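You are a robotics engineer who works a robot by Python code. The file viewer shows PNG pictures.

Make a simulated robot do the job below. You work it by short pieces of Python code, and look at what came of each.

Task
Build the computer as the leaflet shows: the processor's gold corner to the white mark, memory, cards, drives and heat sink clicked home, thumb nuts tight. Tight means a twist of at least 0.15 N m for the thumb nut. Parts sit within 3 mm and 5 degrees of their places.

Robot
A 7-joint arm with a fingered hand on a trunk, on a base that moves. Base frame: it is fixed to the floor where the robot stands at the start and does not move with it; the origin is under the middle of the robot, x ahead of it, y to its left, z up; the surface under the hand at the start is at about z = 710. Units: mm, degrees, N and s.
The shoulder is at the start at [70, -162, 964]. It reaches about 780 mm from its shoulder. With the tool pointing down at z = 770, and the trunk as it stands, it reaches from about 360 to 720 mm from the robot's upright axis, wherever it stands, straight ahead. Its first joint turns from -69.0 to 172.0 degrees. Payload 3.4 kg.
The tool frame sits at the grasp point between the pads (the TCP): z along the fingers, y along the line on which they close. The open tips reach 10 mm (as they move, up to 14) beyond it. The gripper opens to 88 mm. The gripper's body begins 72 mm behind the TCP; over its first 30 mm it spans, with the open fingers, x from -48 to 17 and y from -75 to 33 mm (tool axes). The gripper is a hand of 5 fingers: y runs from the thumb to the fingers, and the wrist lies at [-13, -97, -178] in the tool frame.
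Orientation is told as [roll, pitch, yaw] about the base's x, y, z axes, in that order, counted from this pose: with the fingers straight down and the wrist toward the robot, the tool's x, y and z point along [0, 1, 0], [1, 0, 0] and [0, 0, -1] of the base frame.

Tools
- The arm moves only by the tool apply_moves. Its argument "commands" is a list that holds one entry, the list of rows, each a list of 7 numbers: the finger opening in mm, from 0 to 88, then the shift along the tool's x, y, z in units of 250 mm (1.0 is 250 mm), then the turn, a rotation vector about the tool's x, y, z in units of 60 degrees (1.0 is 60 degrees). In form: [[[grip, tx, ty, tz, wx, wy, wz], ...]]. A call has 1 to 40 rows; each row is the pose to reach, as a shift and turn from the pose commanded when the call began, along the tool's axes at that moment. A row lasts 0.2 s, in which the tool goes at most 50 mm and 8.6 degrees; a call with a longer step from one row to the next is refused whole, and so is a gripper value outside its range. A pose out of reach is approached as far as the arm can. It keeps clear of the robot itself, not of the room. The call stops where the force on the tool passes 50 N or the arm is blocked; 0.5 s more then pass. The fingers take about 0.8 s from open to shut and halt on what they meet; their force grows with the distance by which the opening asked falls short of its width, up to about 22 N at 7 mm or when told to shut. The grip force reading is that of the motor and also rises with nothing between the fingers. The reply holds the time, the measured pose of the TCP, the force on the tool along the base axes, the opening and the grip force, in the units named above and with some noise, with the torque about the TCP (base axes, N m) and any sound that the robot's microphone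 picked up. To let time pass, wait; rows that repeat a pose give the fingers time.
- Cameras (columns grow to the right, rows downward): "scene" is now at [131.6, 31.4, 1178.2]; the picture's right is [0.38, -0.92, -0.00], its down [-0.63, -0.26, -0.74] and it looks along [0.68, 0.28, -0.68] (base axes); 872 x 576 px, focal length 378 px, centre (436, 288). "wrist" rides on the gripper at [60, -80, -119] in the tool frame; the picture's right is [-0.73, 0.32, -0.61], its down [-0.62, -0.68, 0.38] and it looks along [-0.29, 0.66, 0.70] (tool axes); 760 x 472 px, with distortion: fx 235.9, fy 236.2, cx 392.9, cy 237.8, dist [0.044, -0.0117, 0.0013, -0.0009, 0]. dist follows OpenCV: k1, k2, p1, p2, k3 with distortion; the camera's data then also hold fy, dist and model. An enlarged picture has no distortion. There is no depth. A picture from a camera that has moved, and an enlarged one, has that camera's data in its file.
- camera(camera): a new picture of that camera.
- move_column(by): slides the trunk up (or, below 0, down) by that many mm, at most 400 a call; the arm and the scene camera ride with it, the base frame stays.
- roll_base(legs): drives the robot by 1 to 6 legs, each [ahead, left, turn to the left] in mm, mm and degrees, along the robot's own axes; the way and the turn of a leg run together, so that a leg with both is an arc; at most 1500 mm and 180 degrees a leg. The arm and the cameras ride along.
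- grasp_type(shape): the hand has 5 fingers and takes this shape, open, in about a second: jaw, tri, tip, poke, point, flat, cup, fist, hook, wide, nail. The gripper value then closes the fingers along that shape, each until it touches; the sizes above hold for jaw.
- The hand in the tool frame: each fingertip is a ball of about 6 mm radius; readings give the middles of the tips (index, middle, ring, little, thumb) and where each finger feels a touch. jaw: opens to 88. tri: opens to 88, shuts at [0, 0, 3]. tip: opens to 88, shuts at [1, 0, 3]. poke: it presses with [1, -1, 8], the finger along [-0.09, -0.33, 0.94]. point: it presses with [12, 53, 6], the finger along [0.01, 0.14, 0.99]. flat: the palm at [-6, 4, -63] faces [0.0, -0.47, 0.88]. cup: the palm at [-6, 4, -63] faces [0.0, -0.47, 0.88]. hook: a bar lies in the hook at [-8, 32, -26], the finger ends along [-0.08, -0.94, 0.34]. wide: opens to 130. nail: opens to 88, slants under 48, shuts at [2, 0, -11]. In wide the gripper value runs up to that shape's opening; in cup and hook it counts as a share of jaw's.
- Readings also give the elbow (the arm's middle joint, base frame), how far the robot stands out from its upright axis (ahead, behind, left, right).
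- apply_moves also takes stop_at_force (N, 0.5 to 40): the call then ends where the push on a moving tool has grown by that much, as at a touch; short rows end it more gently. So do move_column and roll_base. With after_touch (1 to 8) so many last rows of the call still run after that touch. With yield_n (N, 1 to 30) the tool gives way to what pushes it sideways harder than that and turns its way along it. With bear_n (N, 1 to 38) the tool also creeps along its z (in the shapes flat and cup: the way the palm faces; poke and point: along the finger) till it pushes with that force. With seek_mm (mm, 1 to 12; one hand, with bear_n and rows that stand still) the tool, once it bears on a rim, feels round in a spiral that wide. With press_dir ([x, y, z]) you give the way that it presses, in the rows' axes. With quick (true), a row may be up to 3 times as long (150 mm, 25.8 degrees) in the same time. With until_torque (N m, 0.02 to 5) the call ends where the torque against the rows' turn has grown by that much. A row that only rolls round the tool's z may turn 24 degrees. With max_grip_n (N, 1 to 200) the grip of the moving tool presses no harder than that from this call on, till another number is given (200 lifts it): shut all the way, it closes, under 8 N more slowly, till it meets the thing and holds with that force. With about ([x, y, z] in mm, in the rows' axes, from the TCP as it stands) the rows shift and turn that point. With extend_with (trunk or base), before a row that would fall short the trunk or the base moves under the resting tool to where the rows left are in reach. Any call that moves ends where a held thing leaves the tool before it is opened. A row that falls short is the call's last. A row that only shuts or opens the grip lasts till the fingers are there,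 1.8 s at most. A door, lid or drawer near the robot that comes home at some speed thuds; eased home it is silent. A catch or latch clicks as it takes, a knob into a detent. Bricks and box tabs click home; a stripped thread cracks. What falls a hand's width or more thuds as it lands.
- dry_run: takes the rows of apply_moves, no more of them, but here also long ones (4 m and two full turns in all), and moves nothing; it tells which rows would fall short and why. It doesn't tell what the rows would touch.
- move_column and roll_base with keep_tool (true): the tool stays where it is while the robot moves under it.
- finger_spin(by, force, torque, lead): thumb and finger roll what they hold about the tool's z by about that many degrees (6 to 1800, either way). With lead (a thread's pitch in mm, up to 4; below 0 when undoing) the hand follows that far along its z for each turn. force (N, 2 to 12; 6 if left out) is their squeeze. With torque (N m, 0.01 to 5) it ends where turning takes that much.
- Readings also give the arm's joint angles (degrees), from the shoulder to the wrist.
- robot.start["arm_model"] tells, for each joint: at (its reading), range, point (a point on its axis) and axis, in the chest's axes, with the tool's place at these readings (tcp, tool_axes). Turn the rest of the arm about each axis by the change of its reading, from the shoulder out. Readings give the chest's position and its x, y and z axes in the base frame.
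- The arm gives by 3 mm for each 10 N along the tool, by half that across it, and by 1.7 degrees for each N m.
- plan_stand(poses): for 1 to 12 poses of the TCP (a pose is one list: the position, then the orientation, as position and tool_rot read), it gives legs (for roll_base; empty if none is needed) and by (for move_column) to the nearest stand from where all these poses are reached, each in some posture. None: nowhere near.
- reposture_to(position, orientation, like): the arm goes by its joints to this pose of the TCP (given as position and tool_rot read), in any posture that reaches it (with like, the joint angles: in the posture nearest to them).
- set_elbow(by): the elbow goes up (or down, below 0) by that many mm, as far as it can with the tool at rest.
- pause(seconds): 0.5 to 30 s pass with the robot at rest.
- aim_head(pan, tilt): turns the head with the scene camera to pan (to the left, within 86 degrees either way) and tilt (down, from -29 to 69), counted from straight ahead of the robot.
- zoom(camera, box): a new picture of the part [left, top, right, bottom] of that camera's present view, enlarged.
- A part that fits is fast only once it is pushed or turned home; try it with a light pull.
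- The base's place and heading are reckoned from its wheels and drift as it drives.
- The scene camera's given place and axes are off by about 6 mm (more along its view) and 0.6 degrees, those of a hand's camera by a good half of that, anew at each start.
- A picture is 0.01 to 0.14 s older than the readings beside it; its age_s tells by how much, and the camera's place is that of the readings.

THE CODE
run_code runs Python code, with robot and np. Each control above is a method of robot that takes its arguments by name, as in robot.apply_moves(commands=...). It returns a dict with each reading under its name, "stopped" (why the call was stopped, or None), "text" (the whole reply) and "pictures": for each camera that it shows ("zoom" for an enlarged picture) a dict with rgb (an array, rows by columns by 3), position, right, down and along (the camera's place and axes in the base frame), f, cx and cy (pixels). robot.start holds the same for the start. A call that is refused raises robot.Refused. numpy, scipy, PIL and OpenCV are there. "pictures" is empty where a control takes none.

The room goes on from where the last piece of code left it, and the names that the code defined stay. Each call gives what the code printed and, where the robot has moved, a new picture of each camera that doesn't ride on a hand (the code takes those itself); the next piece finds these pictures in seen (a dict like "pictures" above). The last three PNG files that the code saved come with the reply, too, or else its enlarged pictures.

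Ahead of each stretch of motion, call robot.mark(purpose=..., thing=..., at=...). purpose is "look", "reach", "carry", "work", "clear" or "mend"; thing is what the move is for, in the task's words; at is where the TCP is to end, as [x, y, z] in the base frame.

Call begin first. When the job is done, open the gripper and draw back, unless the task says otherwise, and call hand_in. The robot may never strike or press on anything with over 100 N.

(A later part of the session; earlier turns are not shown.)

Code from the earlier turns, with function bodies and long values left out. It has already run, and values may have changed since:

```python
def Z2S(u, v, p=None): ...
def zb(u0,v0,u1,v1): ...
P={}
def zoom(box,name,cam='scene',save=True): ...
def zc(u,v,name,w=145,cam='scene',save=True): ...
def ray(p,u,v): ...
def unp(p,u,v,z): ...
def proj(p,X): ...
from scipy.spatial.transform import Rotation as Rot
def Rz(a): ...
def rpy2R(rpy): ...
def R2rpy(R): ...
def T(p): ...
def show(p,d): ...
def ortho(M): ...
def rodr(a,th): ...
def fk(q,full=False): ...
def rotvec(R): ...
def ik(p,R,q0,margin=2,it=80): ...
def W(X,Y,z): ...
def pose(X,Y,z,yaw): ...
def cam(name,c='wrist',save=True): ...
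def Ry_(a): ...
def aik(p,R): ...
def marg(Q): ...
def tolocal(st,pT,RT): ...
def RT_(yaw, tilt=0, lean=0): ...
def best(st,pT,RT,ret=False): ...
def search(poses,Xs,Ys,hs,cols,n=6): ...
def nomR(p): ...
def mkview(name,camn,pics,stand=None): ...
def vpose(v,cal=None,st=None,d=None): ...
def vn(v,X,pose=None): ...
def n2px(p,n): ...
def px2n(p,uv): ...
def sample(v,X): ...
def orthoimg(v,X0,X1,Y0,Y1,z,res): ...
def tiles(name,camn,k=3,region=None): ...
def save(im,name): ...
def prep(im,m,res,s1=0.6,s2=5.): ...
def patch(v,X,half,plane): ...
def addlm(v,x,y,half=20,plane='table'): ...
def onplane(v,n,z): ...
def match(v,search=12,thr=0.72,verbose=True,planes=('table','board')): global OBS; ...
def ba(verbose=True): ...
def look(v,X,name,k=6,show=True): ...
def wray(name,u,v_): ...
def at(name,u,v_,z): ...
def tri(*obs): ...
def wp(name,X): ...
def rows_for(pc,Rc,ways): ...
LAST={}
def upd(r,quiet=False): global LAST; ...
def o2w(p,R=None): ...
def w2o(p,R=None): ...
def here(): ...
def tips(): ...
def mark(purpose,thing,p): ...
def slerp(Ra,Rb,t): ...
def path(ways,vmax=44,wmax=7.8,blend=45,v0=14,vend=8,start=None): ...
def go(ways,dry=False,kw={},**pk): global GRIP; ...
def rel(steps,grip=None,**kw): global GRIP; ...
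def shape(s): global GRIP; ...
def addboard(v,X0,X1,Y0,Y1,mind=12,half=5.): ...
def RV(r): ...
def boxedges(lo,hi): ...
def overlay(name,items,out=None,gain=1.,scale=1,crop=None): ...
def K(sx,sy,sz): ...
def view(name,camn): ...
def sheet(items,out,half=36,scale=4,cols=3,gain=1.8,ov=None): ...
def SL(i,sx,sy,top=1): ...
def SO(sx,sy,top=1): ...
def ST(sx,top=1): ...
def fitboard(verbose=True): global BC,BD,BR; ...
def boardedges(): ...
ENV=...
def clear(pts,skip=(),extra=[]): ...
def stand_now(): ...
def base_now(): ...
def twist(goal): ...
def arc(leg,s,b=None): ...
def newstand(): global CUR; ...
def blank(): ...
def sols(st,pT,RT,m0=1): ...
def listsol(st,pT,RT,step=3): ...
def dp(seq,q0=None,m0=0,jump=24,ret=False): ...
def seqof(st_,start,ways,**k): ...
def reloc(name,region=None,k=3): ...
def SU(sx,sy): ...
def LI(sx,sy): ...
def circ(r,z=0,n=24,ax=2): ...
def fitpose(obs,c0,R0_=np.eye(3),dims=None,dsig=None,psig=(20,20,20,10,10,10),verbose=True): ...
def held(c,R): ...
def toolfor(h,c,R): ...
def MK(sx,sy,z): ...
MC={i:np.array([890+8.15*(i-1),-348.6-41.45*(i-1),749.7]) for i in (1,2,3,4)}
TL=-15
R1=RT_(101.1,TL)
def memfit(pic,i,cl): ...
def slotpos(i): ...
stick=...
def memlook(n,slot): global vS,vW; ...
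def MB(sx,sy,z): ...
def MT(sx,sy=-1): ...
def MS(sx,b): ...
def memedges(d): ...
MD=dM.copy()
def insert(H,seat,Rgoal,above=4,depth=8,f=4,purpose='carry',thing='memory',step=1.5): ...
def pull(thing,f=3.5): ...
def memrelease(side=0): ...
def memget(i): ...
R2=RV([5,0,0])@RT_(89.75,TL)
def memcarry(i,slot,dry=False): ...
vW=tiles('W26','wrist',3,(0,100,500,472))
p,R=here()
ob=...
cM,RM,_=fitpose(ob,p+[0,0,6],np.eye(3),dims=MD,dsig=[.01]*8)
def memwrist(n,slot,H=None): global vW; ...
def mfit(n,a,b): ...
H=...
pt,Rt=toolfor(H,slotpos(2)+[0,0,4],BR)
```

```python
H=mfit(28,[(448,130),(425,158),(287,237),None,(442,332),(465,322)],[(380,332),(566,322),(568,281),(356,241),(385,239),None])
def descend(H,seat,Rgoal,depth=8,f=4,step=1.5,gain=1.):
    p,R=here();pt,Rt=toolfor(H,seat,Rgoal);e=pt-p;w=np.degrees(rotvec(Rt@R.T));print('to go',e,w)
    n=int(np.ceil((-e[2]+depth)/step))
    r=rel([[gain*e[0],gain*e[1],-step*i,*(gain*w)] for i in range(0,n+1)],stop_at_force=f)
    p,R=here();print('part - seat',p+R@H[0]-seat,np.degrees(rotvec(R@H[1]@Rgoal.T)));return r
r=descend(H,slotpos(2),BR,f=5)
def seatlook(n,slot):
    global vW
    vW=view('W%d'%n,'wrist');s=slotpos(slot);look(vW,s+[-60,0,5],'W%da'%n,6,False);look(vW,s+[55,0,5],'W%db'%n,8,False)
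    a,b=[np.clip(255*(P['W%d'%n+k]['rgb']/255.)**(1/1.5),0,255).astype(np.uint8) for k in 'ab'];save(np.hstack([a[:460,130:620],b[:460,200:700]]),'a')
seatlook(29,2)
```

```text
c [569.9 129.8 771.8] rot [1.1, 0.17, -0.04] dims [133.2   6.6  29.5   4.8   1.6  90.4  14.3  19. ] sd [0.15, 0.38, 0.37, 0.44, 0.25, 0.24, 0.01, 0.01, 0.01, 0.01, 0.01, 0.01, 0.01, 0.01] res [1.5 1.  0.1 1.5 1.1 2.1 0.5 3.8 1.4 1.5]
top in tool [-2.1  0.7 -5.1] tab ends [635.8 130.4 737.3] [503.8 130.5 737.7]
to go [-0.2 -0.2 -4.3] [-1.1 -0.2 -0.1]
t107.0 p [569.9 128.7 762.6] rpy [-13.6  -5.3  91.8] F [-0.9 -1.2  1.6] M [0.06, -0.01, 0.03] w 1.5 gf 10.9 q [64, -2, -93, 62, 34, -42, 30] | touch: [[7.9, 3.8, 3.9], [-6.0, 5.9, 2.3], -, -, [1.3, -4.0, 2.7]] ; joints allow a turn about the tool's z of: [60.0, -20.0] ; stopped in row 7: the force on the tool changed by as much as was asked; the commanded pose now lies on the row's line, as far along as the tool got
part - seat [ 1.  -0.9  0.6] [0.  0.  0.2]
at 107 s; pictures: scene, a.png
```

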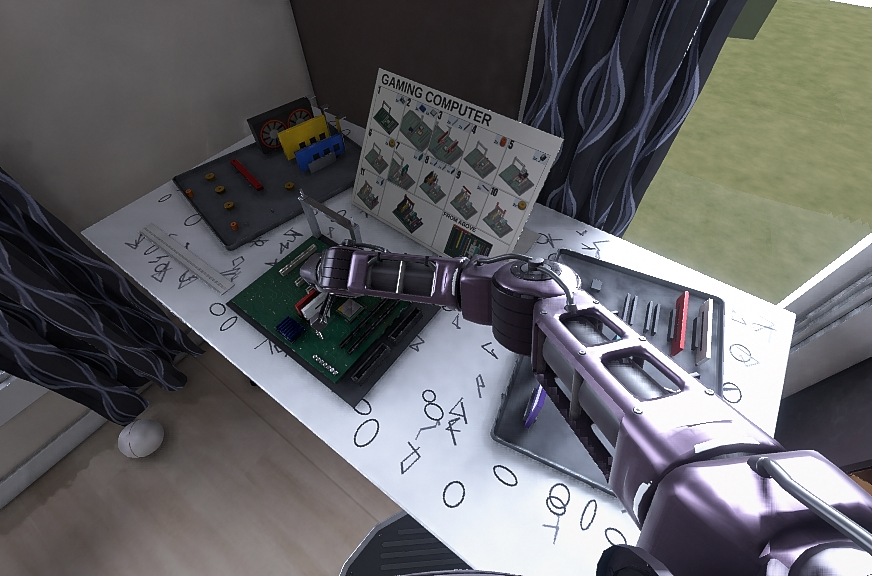

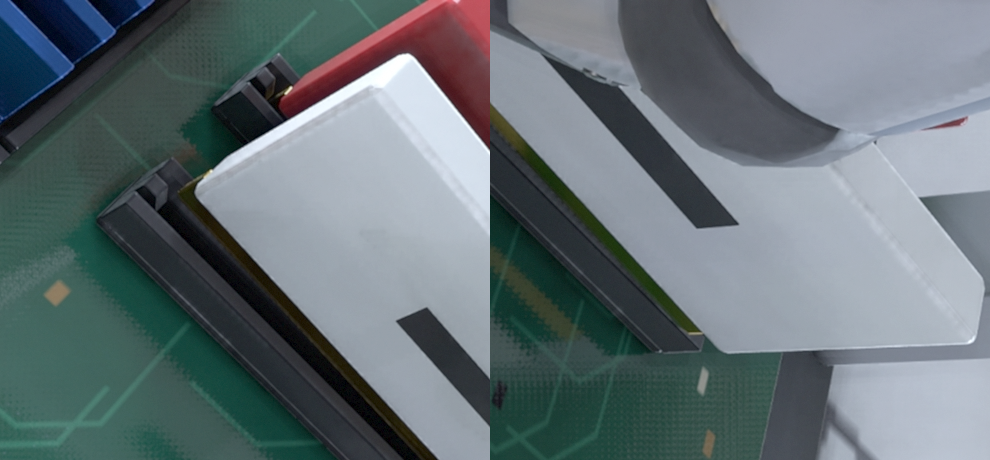

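```python
H=mfit(29,[(408+130,53),(373+130,87),(195+130,187),(178+130,193),(396+130,321),(427+130,307)],[(722-290,353),(976-290,343),(985-290,280),(697-290,228),(739-290,224),(690-290,335)])
print(slotpos(2));print(tips()[[0,1,4]]-slotpos(1),LAST['fingertips'])
p,R=here();it=[(p+R@H[0]+R@H[1]@[0,-.4,MD[2]+MD[3]+.6],R@H[1],memedges(MD)),(BC,BR,boardedges())]
_=look(vW,p,'W29c',6)
for k in 'ab': overlay('W29'+k,it,'W29'+k,gain=1.2)
```

```text
c [569.  128.8 768.4] rot [0.32, -0.03, -2.14] dims [133.2   6.6  29.5   4.8   1.6  90.4  14.3  19. ] sd [0.12, 0.29, 0.3, 0.35, 0.2, 0.18, 0.01, 0.01, 0.01, 0.01, 0.01, 0.01, 0.01, 0.01] res [0.9 1.2 2.6 0.5 0.9 1.2 1.3 0.7 1.2 0.1 0.8 1.1]
top in tool [-0.5  0.7 -5.8] tab ends [635.  126.5 734.1] [503.1 131.4 734.1]
[569.7 130.1 732.7]
[[ -7.3 -15.4  25. ]
 [  8.  -15.6  29. ]
 [ -0.3 -30.   26.8]] [[8.4, 6.7, 3.7], [-7.4, 6.4, 3.4], [-21.1, -4.3, -55.3], [-31.1, -4.9, -59.0], [1.3, -7.9, 2.2]]
at 107 s; pictures: W29c.png, W29a.png, W29b.png
```

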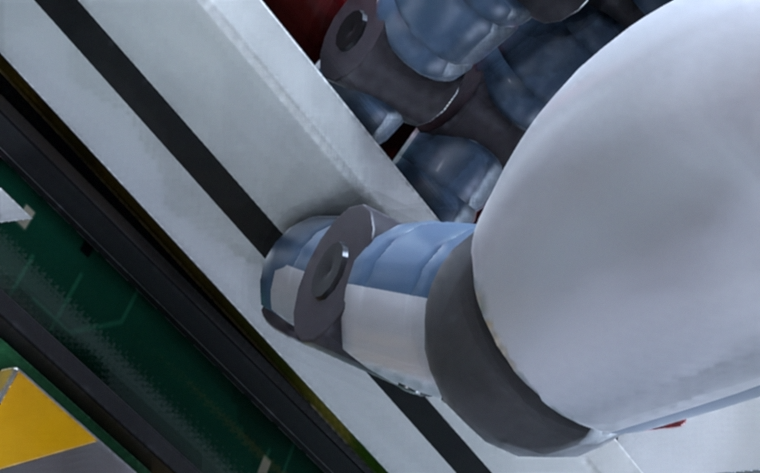

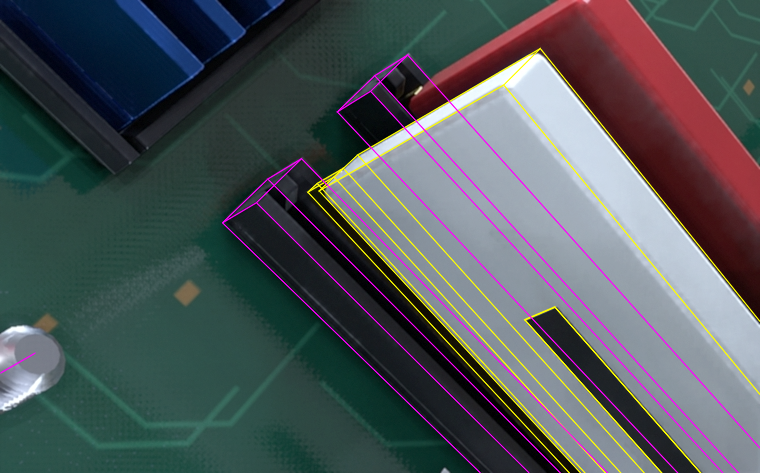

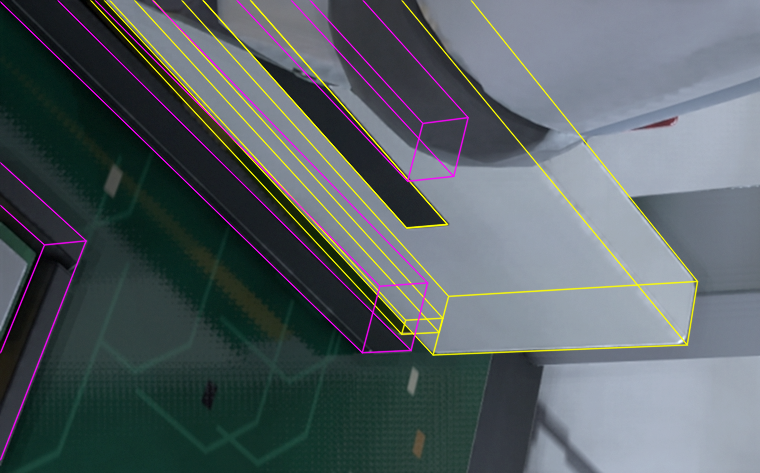

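```python
mark('mend','memory',here()[0]-[0,0,5])
p,R=here();pt,Rt=toolfor(H,slotpos(2),BR);e=pt-p;w=np.degrees(rotvec(Rt@R.T));print(e,w)
r=rel([[e[0]/2,e[1]/2,1.5,*(w/2)],[e[0],e[1],1.5,*w]]+[[e[0],e[1],1.5-1.5*i,*w] for i in range(1,9)],stop_at_force=7)
p,R=here();print('part - seat',p+R@H[0]-slotpos(2),np.degrees(rotvec(R@H[1]@BR.T)),LAST['fingertips'])
seatlook(30,2)
```

```text
[ 0.7  0.9 -0.8] [-0.3  0.   2. ]
t108.9 p [570.2 131.9 763.1] rpy [-14.1  -5.3  93.5] F [-0.6 -2.5  2.7] M [0.01, 0.02, 0.0] w 1.9 gf 11.2 q [64, -2, -93, 62, 36, -40, 27] | touch: [[7.3, 3.9, 5.0], [-7.9, 7.8, 3.8], -, -, [1.3, -3.8, 2.8]] ; joints allow a turn about the tool's z of: [60.0, -20.0] ; stopped in row 7: the force on the tool changed by as much as was asked; the commanded pose now lies on the row's line, as far along as the tool got
part - seat [-0.1  2.4  1.3] [ 0.4 -0.5 -0.4] [[8.4, 6.7, 3.7], [-8.2, 5.5, 3.3], [-21.1, -4.3, -55.3], [-31.1, -4.9, -59.0], [1.3, -7.9, 2.2]]
at 109 s; pictures: scene, a.png
```

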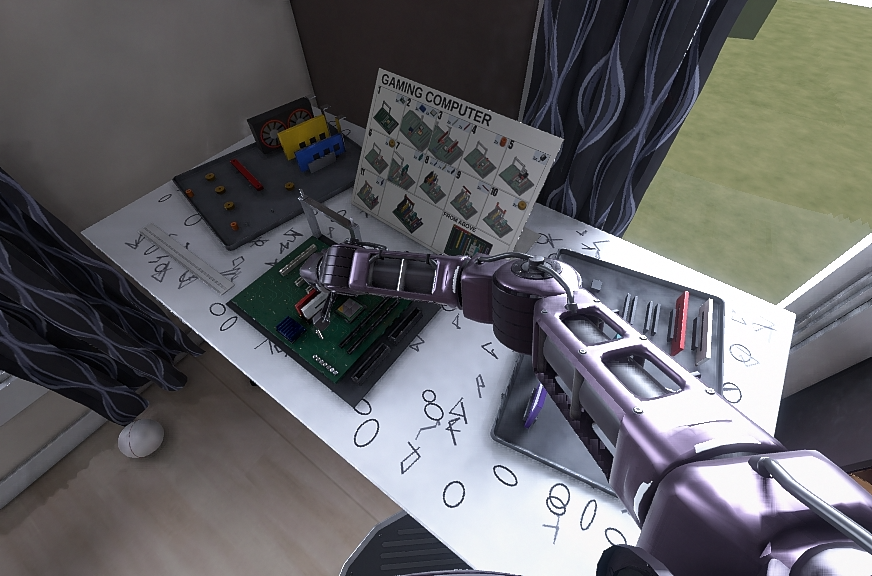

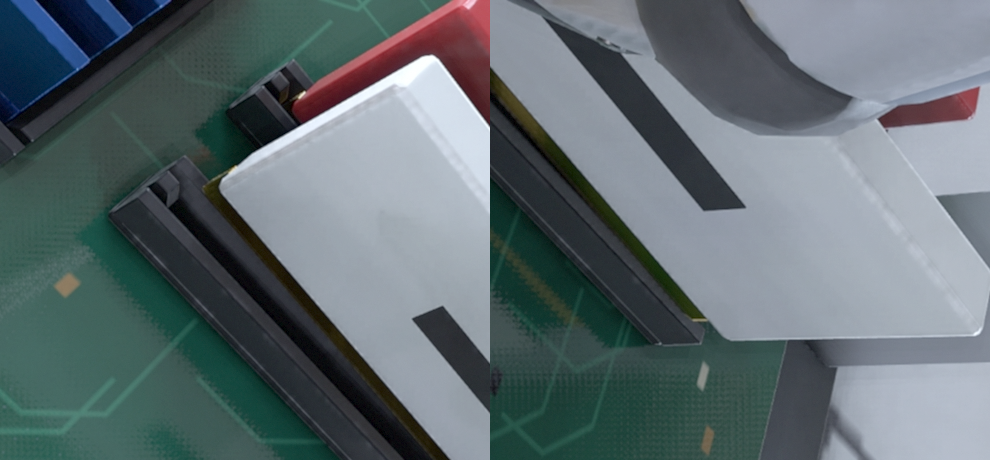

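```python
def onx(name,u,v,x,ref):
    p,R=ref;C,d=wray(name,u,v);c=(C-p)@R;e=d@R;return c+e*(x-c[0])/e[0]
ref=(np.array([890,-345.9,748.3]),rpy2R([-15,.1,101.5]))
print('middle PIP',onx('S21a',312,222,0,ref),'DIP',onx('S21a',322,267,-1,ref))
p,R=here();pt,Rt=toolfor(H,slotpos(3)+[0,0,6],BR);mark('carry','memory',pt-[0,0,10])
go([(p+[0,-3,30],R),(pt+[0,3,24],Rt),(pt,Rt)],vend=4,blend=12);print(LAST['fingertips'])
memwrist(31,3,H)
```

```text
middle PIP [  0.   33.3 -30.8] DIP [-1.  24.  -8.6]
t110.6 p [569.5  44.1 766.5] rpy [-13.4  -4.4  94. ] F [-0.9 -1.5 -0.6] M [0.0, 0.01, 0.03] w 1.4 gf 11.1 q [62, 15, -93, 90, 27, -50, 36] | touch: [[8.2, 4.0, 3.9], [-8.9, 3.4, 3.3], -, -, [0.5, -2.6, 3.1]] ; joints allow a turn about the tool's z of: [40.0, -30.0]
[[8.0, 8.0, 4.0], [-7.9, 7.0, 3.4], [-21.1, -4.3, -55.3], [-31.1, -4.9, -59.0], [1.1, -7.3, 1.9]]
W31 matched 24 ('median', array([0.2, 0. ]), 'sd', array([0.2, 0.2]))
[-0.1 -0.1  0.   0.  -0.   0. ]
at 111 s; pictures: scene, W31a.png, W31b.png
```

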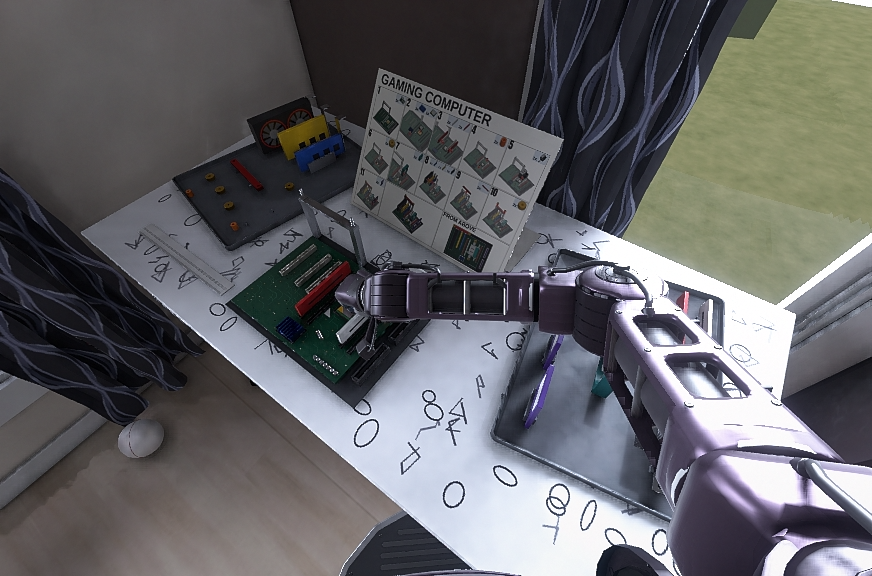

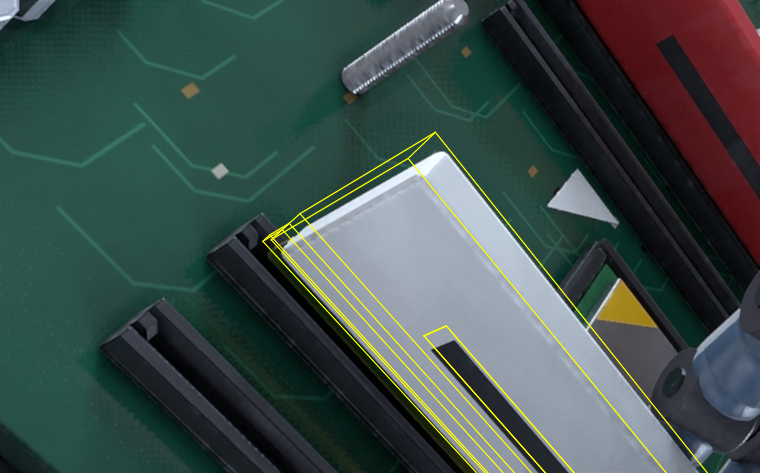

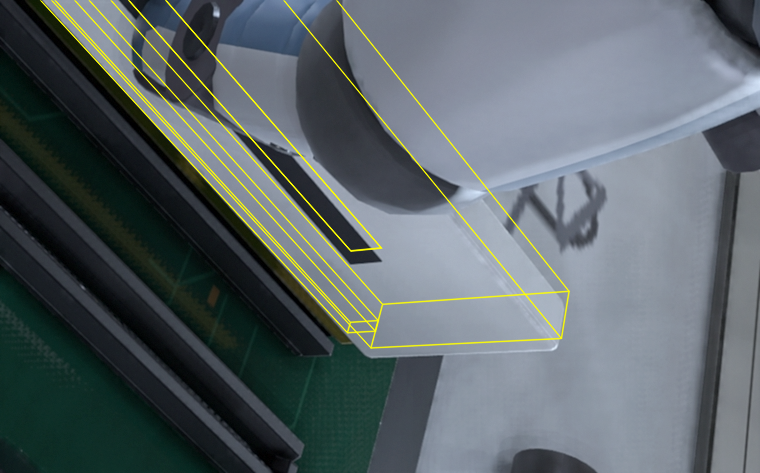

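```python
H=mfit(31,[(443,151),(417,177),(281,250),(264,251),(431,350),(454,340)],[(369,358),(556,350),(559,302),(352,264),(382,261),(342,344)]);print(slotpos(3))
r=descend(H,slotpos(3),BR,f=6)
seatlook(32,3)
```

```text
c [570.6  43.3 772.1] rot [-0.89, 1.09, 0.44] dims [133.2   6.6  29.5   4.8   1.6  90.4  14.3  19. ] sd [0.13, 0.35, 0.36, 0.39, 0.22, 0.2, 0.01, 0.01, 0.01, 0.01, 0.01, 0.01, 0.01, 0.01] res [1.  1.8 2.4 2.7 1.2 1.1 1.2 0.7 3.6 1.6 1.1 1.2]
top in tool [-2.3 -0.5 -5.3] tab ends [635.9  43.2 736.6] [503.9  42.2 739.1]
[569.5  46.4 732.7]
to go [-0.9  2.8 -4.6] [ 0.9 -1.1 -0.5]
t113.4 p [570.   47.6 757.7] rpy [-14.3  -5.2  93.5] F [-0.2 -1.8  2.9] M [0.0, 0.01, -0.02] w 2.2 gf 10.8 q [60, 14, -93, 88, 24, -49, 37] | touch: [[7.9, 4.2, 2.9], [-6.8, 3.0, 3.2], -, -, [-0.1, -3.9, 3.4]] ; joints allow a turn about the tool's z of: [50.0, -30.0] ; heard: snap ; stopped in row 10: the force on the tool changed by as much as was asked; the commanded pose now lies on the row's line, as far along as the tool got
part - seat [ 1.4  0.7 -4.2] [-0.   0.3 -0. ]
at 113 s; pictures: scene, a.png
```

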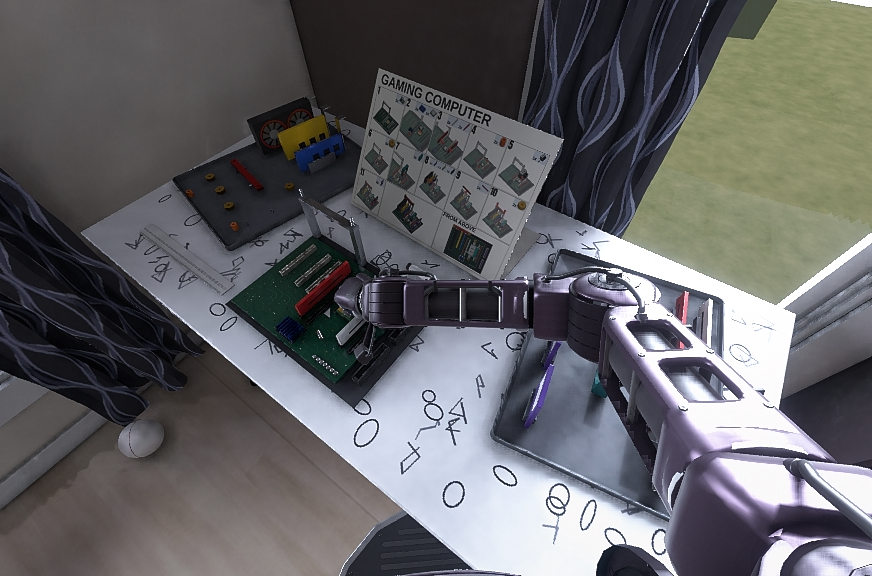

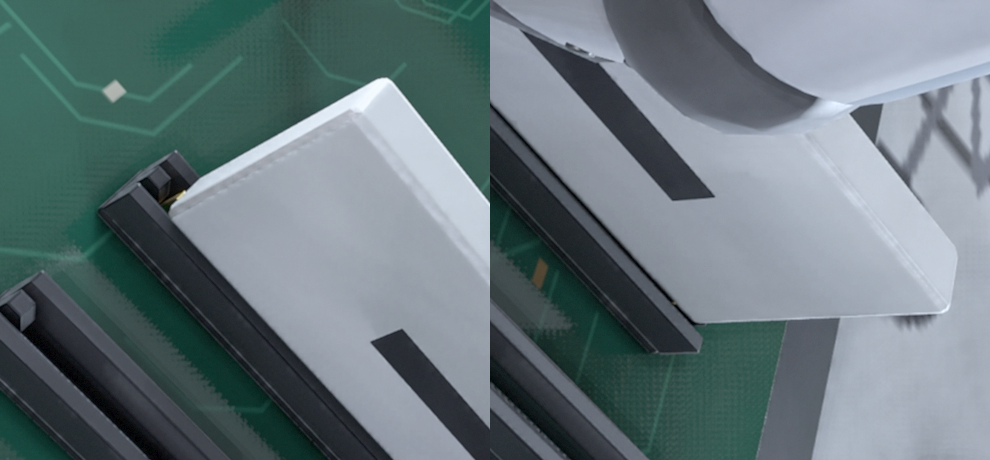

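```python
assert pull('memory')
memrelease()
p,R=here();mark('clear','memory',p+[15,-30,75])
go([(p+[0,0,40],R),(p+[15,-30,75],R)],vend=14)
shape('tip')
def memget(i,depth=5.5,pre=[]):
    tg=MC[i]+[0,0,-depth]-R1@[1,0,3]+[-1,0,0]
    ways=pre+[([780,-215,868],RT_(96,TL),40),([tg[0]-15,max(tg[1]+25,-420),845],R1,26),(tg+[0,0,45],R1,24),(tg+[0,0,3],R1,24)]
    c=clear(path(ways),skip=('m%d'%i,));print(c)
    mark('reach','memory',tg)
    r=go(ways,vend=6);assert r['stopped'] is None
    e=tg-here()[0];print('err',e)
    rel([e,e],grip=[22,0],max_grip_n=11);print(LAST['fingertips'],here()[0]-tg)
memget(3)
vW=view('W33','wrist');_=look(vW,MC[3]+[-20,0,-5],'W33a',2);vS=view('S33','scene');_=look(vS,MC[3]+[0,0,10],'S33a',8)
```

```text
t114.8 p [570.1  47.5 758.1] rpy [-14.3  -5.2  93.5] F [-0.5 -2.  -2.3] M [-0.03, -0.03, -0.01] w 2.3 gf 11.0 q [60, 14, -93, 88, 24, -50, 37] | touch: [[7.9, 3.7, 3.2], [-7.7, 3.8, 2.2], -, -, [0.2, -2.6, 3.8]] ; joints allow a turn about the tool's z of: [50.0, -30.0] ; stopped in row 4: the force on the tool changed by as much as was asked; the commanded pose now lies on the row's line, as far along as the tool got
pull dz 0.4 holds True
t116.1 p [569.1  46.6 758. ] rpy [-14.3  -5.2  93.5] F [-0.3 -0.1  0.1] M [-0.03, -0.01, -0.02] w 12.4 gf 0.0 q [60, 14, -93, 88, 24, -50, 37] | joints allow a turn about the tool's z of: [50.0, -30.0]
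t117.5 p [584.5  17.2 832.4] rpy [-14.3  -5.2  93.5] F [ 0.2 -0.2 -1.1] M [0.0, 0.0, -0.01] w 12.2 gf 0.1 q [67, 22, -89, 104, 32, -58, 36] | joints allow a turn about the tool's z of: [30.0, -120.0]
t118.4 p [584.5  17.3 832.3] rpy [-14.3  -5.2  93.5] F [-0.  -0.6  0.4] M [0.0, 0.0, 0.01] w 79.9 gf 0.1 q [67, 22, -89, 104, 32, -58, 36] | 
[[0.5, 46.8, 3.2], [-8.6, -3.0, -38.9], [-20.9, -6.3, -47.1], [-29.8, -7.7, -51.9], [-0.2, -48.8, 1.3]]
{'m4': (12, 12)}
t123.3 p [ 905.9 -429.9  750.8] rpy [-14.9   0.1 101.2] F [-0.4  0.   0.6] M [-0.03, -0.03, 0.01] w 25.4 gf 0.1 q [56, 70, -90, 54, 150, -48, -116] | joints allow a turn about the tool's z of: [70.0, -40.0]
err [-0.4 -1.5 -3.4]
t124.8 p [ 903.8 -431.   749.7] rpy [-14.8   0.  101.2] F [0.5 1.9 0.2] M [0.03, 0.04, 0.0] w 2.5 gf 11.1 q [51, 70, -83, 53, 146, -49, -116] | touch: [[2.5, 3.8, 4.3], -, -, -, [0.1, -4.6, 2.7]] ; joints allow a turn about the tool's z of: [70.0, -40.0]
[[2.4, 7.6, 4.3], [-6.7, -3.2, -42.5], [-21.3, -6.7, -47.8], [-29.5, -6.7, -53.3], [-0.1, -8.1, 1.1]] [-1.7  0.5  2.3]
at 125 s; pictures: scene, W33a.png, S33a.png
```

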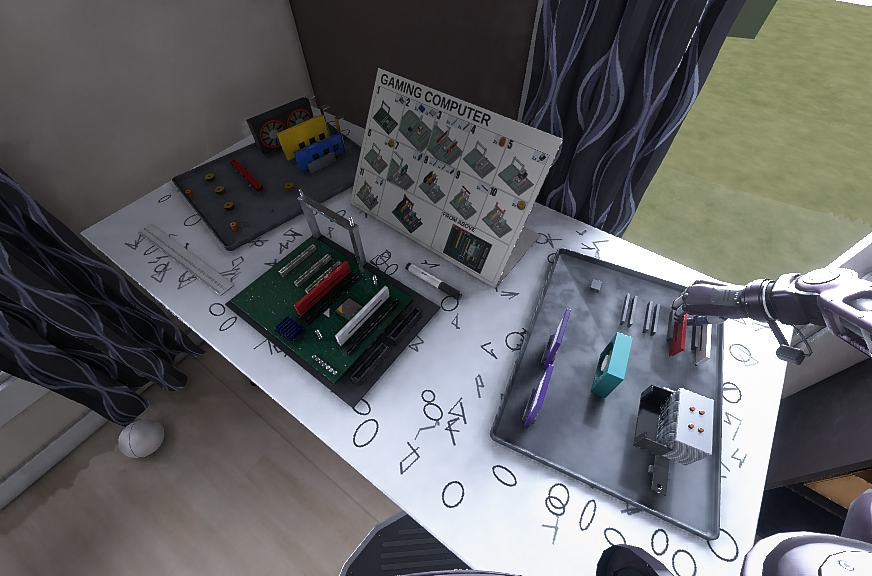

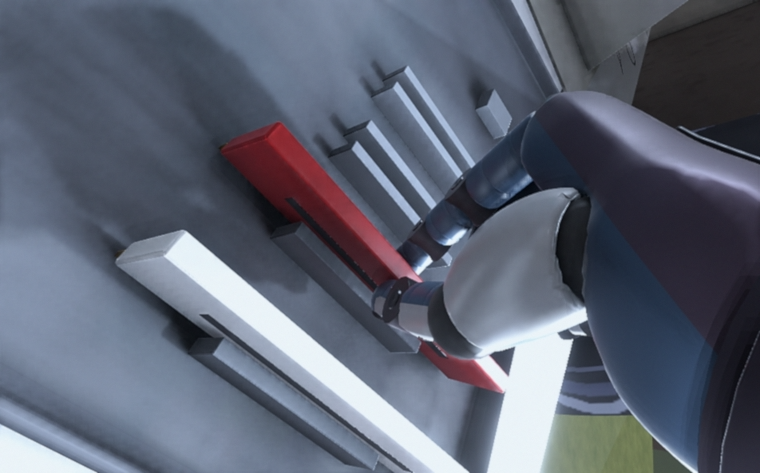

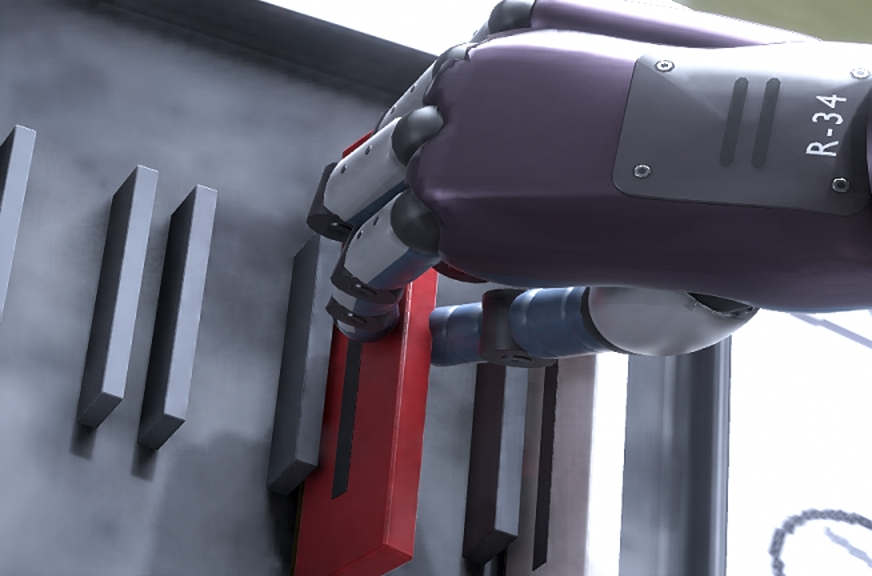

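```python
_=look(vW,MC[3]+[-60,-12,-12],'W33b',4.5);_=look(vW,MC[3]+[45,9,-12],'W33c',6)
ob=[('W33a',279,122,MB(-1,1,0)),('W33a',270,137,MB(-1,-1,0)),('W33a',221,151,MB(-1,-1,1)),('W33a',450,379,MB(1,-1,1)),('W33a',502,392,MB(1,-1,0)),('W33a',285,200,MS(-1,1)),('W33a',294,196,MS(-1,0))]
cM,RM,_=fitpose(ob,MC[3],Rz(11.1),dims=MD,dsig=[.01]*8);print((tips()[[0,4]]-cM)@RM)
```

```text
c [ 905.1 -432.3  748.8] rot [9.56, 1.91, 0.05] dims [133.2   6.6  29.5   4.8   1.6  90.4  14.3  19. ] sd [0.3, 0.88, 1.2, 0.61, 0.75, 0.36, 0.01, 0.01, 0.01, 0.01, 0.01, 0.01, 0.01, 0.01] res [4.5 5.  2.1 3.9 3.5 3.4 2.8]
[[-2.2  8.4 -5.3]
 [-0.6 -6.5  1. ]]
at 125 s; pictures: W33b.png, W33c.png
```

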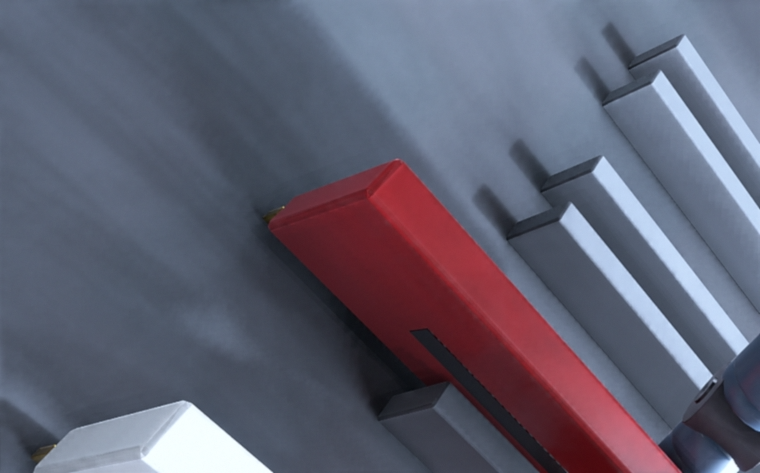

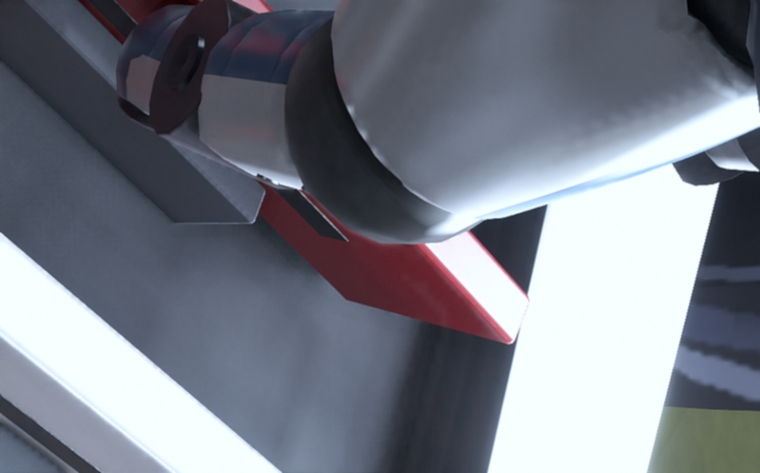

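```python
mark('mend','memory',here()[0]-[0,0,4])
rel([[0,0,0],[1.5,0.5,-4.5],[1.5,0.5,-4.5],[1.5,0.5,-4.5]],grip=[18,18,18,0],max_grip_n=11);print(LAST['fingertips'])
vW=view('W34','wrist');_=look(vW,MC[3]+[-60,-12,-12],'W34a',4.5);_=look(vW,MC[3]+[45,9,-12],'W34b',6);vS=view('S34','scene');_=look(vS,MC[3]+[0,0,10],'S34a',12)
```

```text
t127.9 p [ 906.3 -429.9  743.3] rpy [-14.8   0.  101.2] F [-0.8  3.3  0.9] M [0.05, 0.05, -0.01] w 5.8 gf 11.0 q [51, 68, -83, 51, 147, -49, -116] | mean force: [-0.34, 0.61, -0.01] ; touch: [[0.7, 4.7, 3.4], -, -, -, [-0.9, -3.1, 0.5]] ; joints allow a turn about the tool's z of: [70.0, -30.0]
[[0.5, 7.2, 2.7], [-7.2, -2.7, -45.2], [-21.4, -6.0, -51.3], [-30.3, -6.2, -55.2], [-0.1, -8.1, 1.1]]
at 128 s; pictures: scene, W34a.png, W34b.png, S34a.png
```

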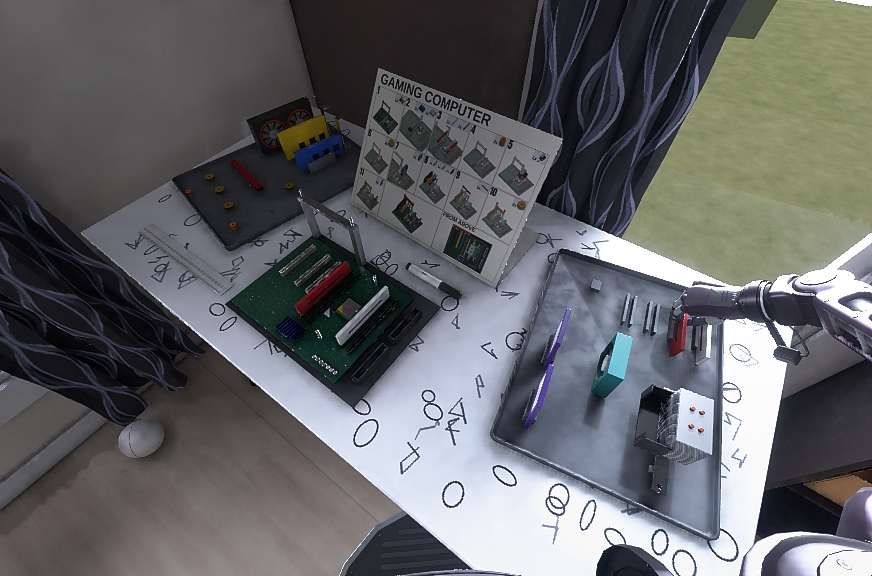

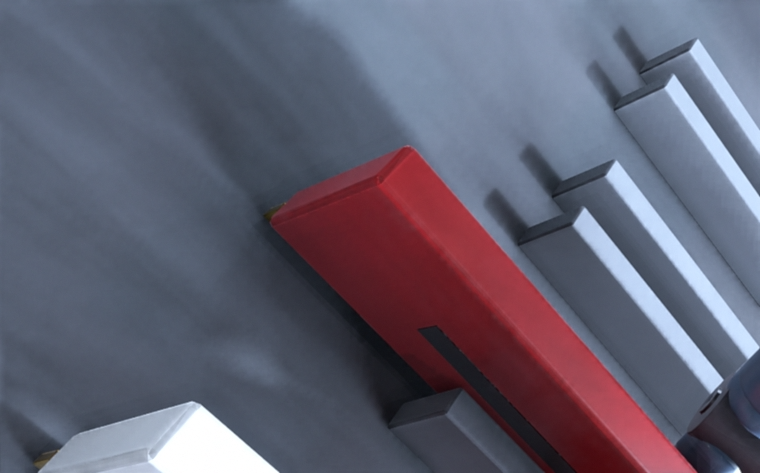

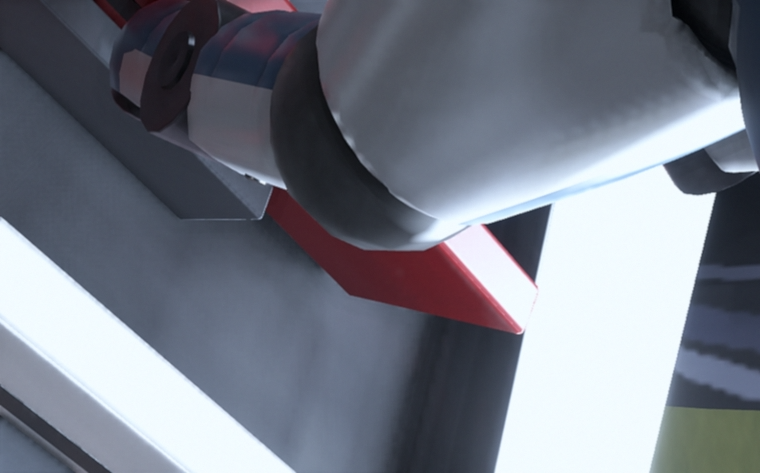

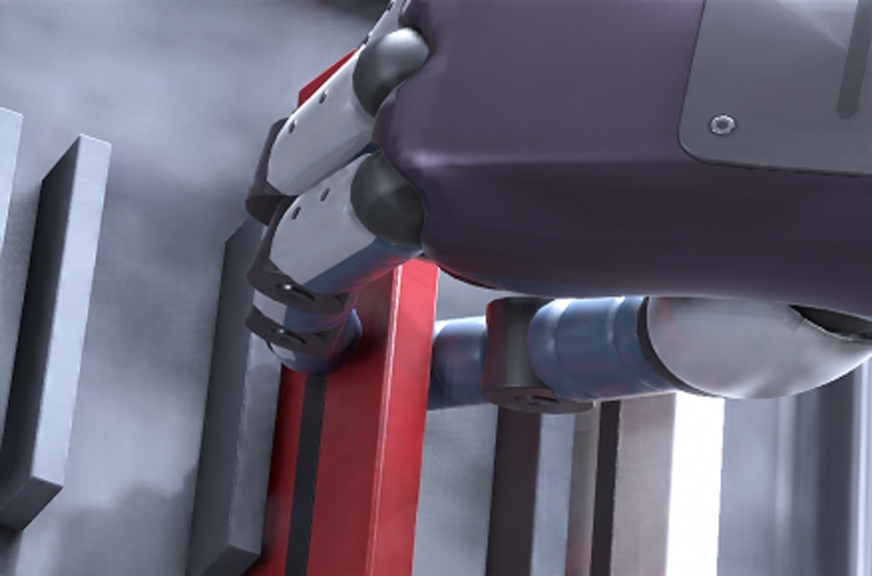

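```python
ref=here();print('index DIP',onx('S34a',286,336,9.5,ref),'PIP',onx('S34a',294,291,11,ref))
def memcarry(i,slot,hov=36):
    p,R=here();s=slotpos(slot);dz=p[2]-748.3
    ways=[(p+[0,0,45],R),([p[0]-25,max(p[1]+40,-400),868],RT_(100,TL)),([780,-215,878],RT_(96,TL)),([600,s[1]-70,845],R2),(s+[0,-2,33+dz+hov+14],R2),(s+[0,0,33+dz+hov],R2)]
    c=clear(path(ways),skip=('m%d'%i,'s1','s2','s3','s4'),extra=stick);print(c)
    assert min([v[0] for v in c.values()]+[99])>8
    mark('carry','memory',s+[0,0,28])
    r=go(ways);ENV.pop('m%d'%i,None);print(LAST['fingertips']);return r
R2=RV([5,0,0])@RT_(89.75,TL)
memcarry(3,4)
def memwrist(n,slot,H=None):
    global vW
    vW=tiles('W%d'%n,'wrist',3,(0,100,500,472));match(vW,search=4);_=ba(False);fitboard(False);print(np.round(vW['d'],2))
    p,R=here();look(vW,p+[-60,0,-14],'W%da'%n,4.2,False);look(vW,p+[50,0,-14],'W%db'%n,5.5,False)
    it=[] if H is None else [(p+R@H[0]+R@H[1]@[0,-.4,MD[2]+MD[3]+.6],R@H[1],memedges(MD))]
    for k in 'ab': overlay('W%d'%n+k,it,'W%d'%n+k,gain=1.3)
memwrist(35,4)
```

```text
index DIP [  9.5  16.2 -11.6] PIP [ 11.   22.8 -29.9]
{'m4': (17, 12), 'd1': (29, 18)}
t132.5 p [570.1  23.6 794.4] rpy [-15.2  -5.1  89.6] F [ 0.5  0.1 -0.8] M [-0.01, -0.02, -0.01] w 0.2 gf 11.0 q [58, 18, -86, 100, 22, -62, 36] | touch: [[-1.8, 0.6, 1.9], -, -, -, [-7.9, -4.3, 0.8]] ; joints allow a turn about the tool's z of: [30.0, -120.0]
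[[1.4, 1.5, 1.2], [-6.9, -2.0, -49.6], [-20.8, -3.4, -54.9], [-30.7, -3.6, -59.2], [-11.0, -4.6, -0.3]]
W35 matched 30 ('median', array([-0.3, -2.4]), 'sd', array([0.4, 0.5]))
[ 1.  -0.4 -0.1  0.   0.  -0.1]
at 133 s; pictures: scene, W35a.png, W35b.png
```

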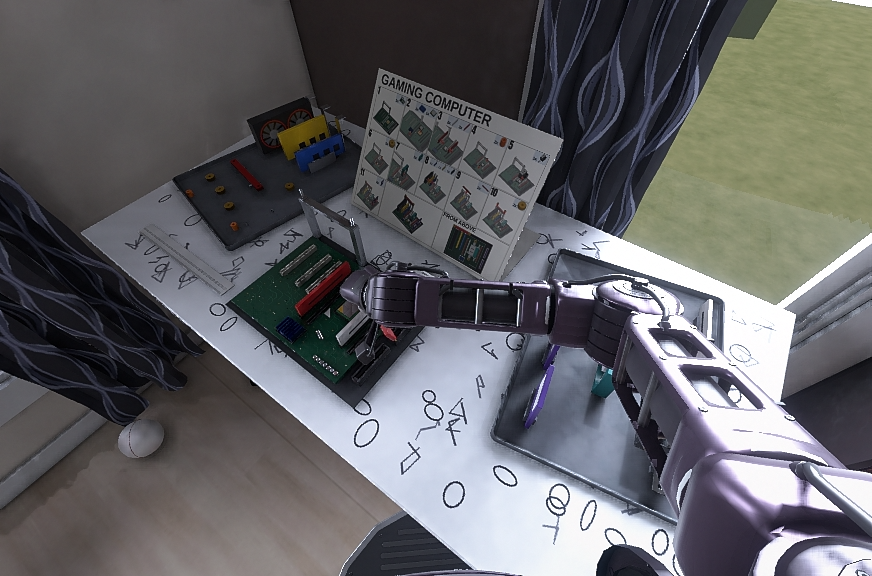

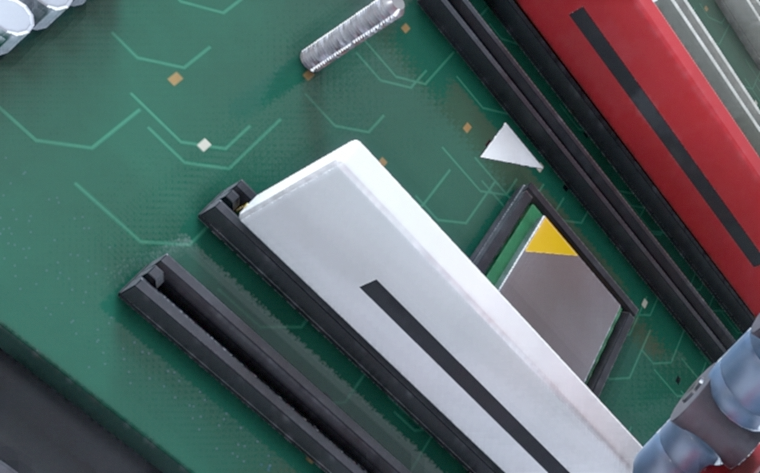

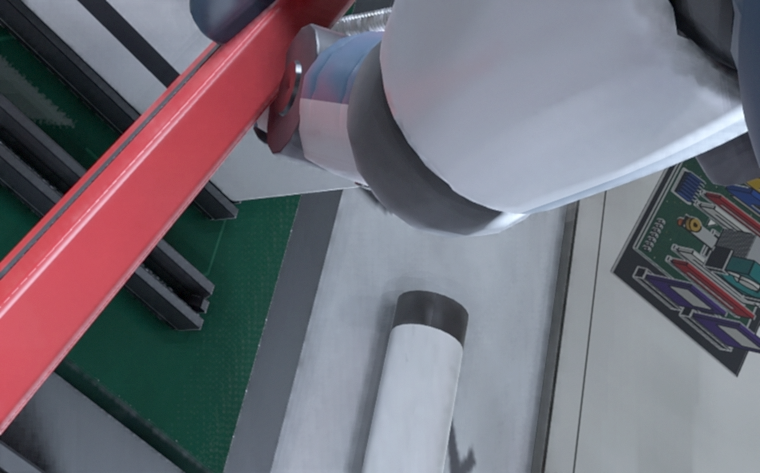

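```python
p,R=here();_=look(vW,p+[0,-10,-10],'W35c',1.7);_=look(vW,p,'W35d',5)
vS=view('S35','scene');match(vS,search=3,verbose=False);_=look(vS,p+[0,0,-10],'S35a',6)
```

```text
at 133 s; pictures: W35c.png, W35d.png, S35a.png
```

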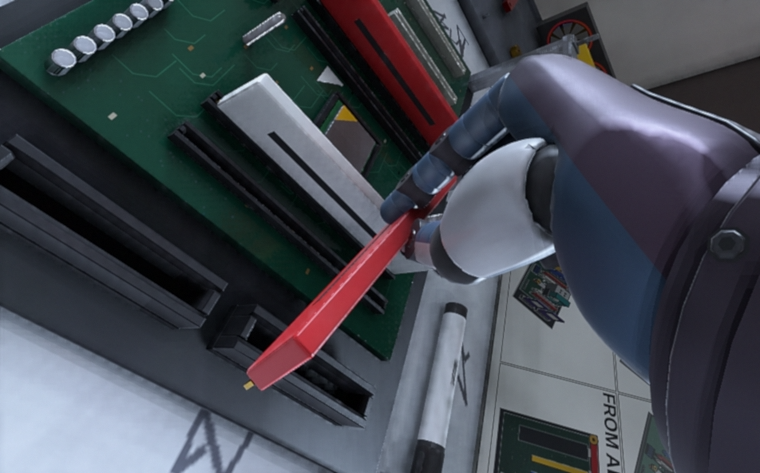

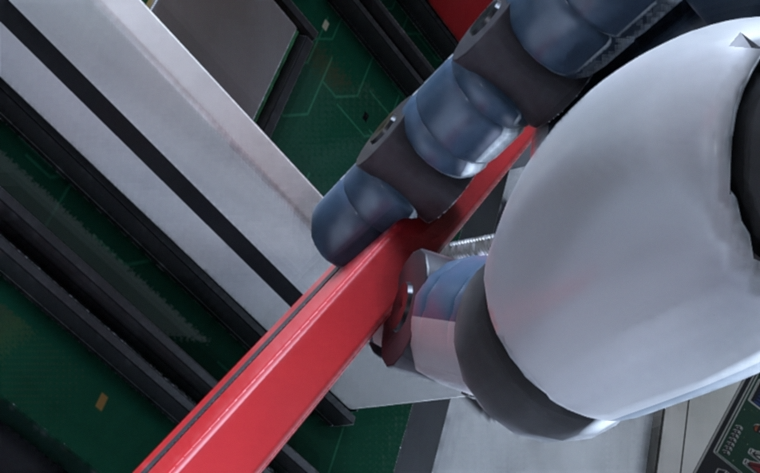

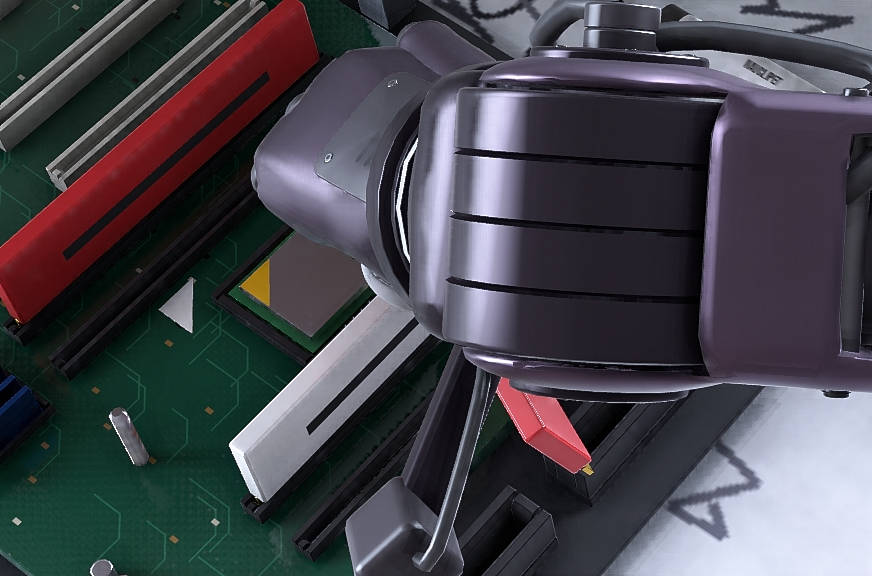

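```python
C,d=wray('W35c',285,360);_=look(vW,C+d*130,'W35e',6)
C,d=wray('S35a',550,430);_=look(vS,C+d*640,'S35b',18)
```

```text
at 133 s; pictures: W35e.png, S35b.png
```

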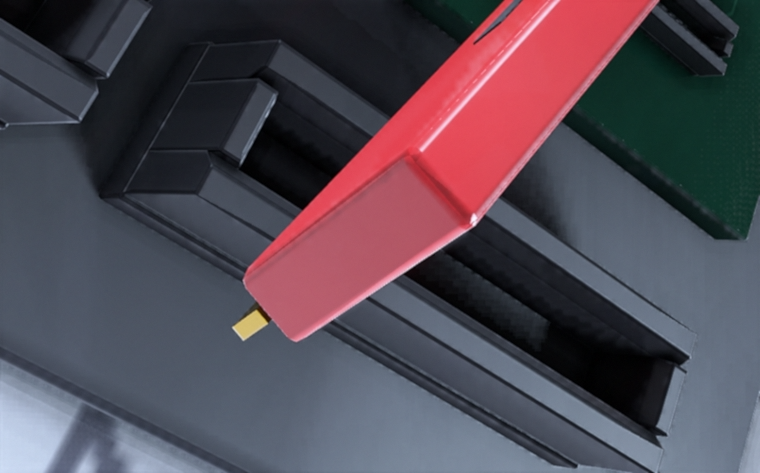

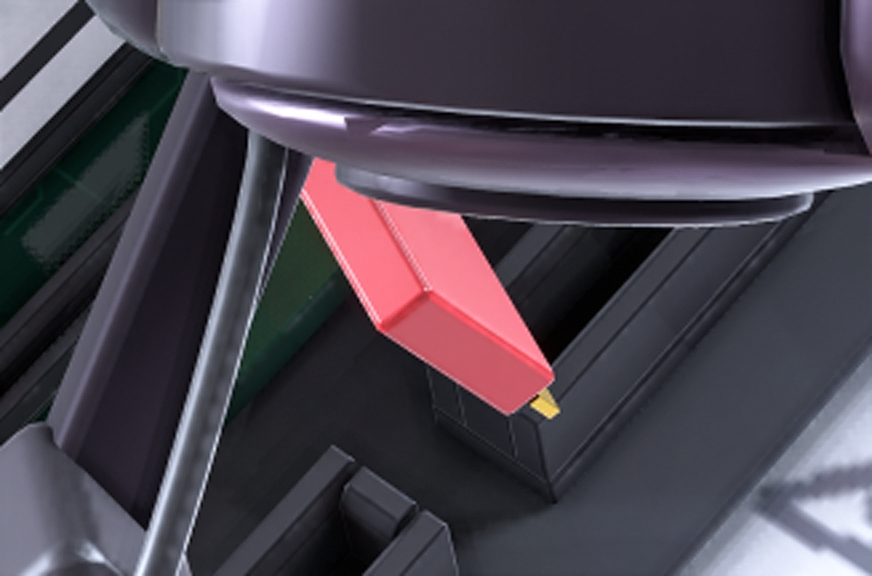

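```python
ob=[('W35e',410,151,MB(-1,1,0)),('W35e',472,226,MB(-1,-1,0)),('W35e',243,280,MB(-1,1,1)),('W35e',295,342,MB(-1,-1,1)),('W35e',232,328,MT(-1,1)),('W35e',243,341,MT(-1,-1)),
('S35b',380,330,MB(-1,1,0)),('S35b',429,291,MB(-1,-1,0)),('S35b',510,415,MB(-1,1,1)),('S35b',554,378,MB(-1,-1,1)),('S35b',548,419,MT(-1,1)),('S35b',560,411,MT(-1,-1)),
('W35d',263,472,MB(-1,-1,0),MB(1,-1,0)),('W35d',378,328,MB(-1,-1,0),MB(1,-1,0)),('W35e',655,5,MB(-1,-1,0),MB(1,-1,0)),('W35d',172,470,MB(-1,1,0),MB(1,1,0)),('W35d',340,280,MB(-1,1,0),MB(1,1,0)),('S35b',303,192,MB(-1,1,0),MB(1,1,0)),('S35b',374,200,MB(-1,-1,0),MB(1,-1,0)),('S35b',459,213,MB(-1,-1,1),MB(1,-1,1))]
cM,RM,_=fitpose(ob,p+[0,0,5],Rz(75),dims=MD,dsig=[.01]*8,psig=(20,20,20,30,30,30))
print('tips in stick',(tips()[[0,4]]-cM)@RM,'tab ends',cM+RM@[66,0,-34.3],cM+RM@[-66,0,-34.3]);print(Rot.from_matrix(RM).as_euler('ZYX',degrees=True))
overlay('W35c',[(cM,RM,memedges(MD))],'a')
H=held(cM+RM@[0,0,-34.3],RM);pt,Rt=toolfor(H,slotpos(4)+[0,0,40],BR);print(pt,R2rpy(Rt))
ways=[(p+[0,-10,15],slerp(R,Rt,.25)),(pt+[0,0,6],slerp(R,Rt,.85)),(pt,Rt),(pt-[0,0,45],Rt)]
print(dp(seqof(stand_now(),here(),ways),np.array(LAST['joint angles'])));go(ways,dry=True)
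```

```text
c [571.1  22.5 800.5] rot [-9.65, -20.01, -8.64] dims [133.2   6.6  29.5   4.8   1.6  90.4  14.3  19. ] sd [0.42, 0.15, 0.54, 0.31, 0.28, 0.26, 0.01, 0.01, 0.01, 0.01, 0.01, 0.01, 0.01, 0.01] res [1.7 1.3 0.9 0.6 1.6 2.  0.4 1.  1.2 1.6 0.8 0.4 2.4 0.4 1.3 1.6 6.5 0.1 0.4 0.6]
tips in stick [[ 2.   5.5 -5.8]
 [ 0.5 -8.3 -7. ]] tab ends [609.3  76.1 766. ] [555.2 -44.2 771.5]
[ 65.8   2.4 -22.1]
[570.5  28.9 801.6] [  4.7 -15.6  19.6]
4.430597464181283
12 rows: every row is in reach
at 133 s; pictures: scene, a.png
```

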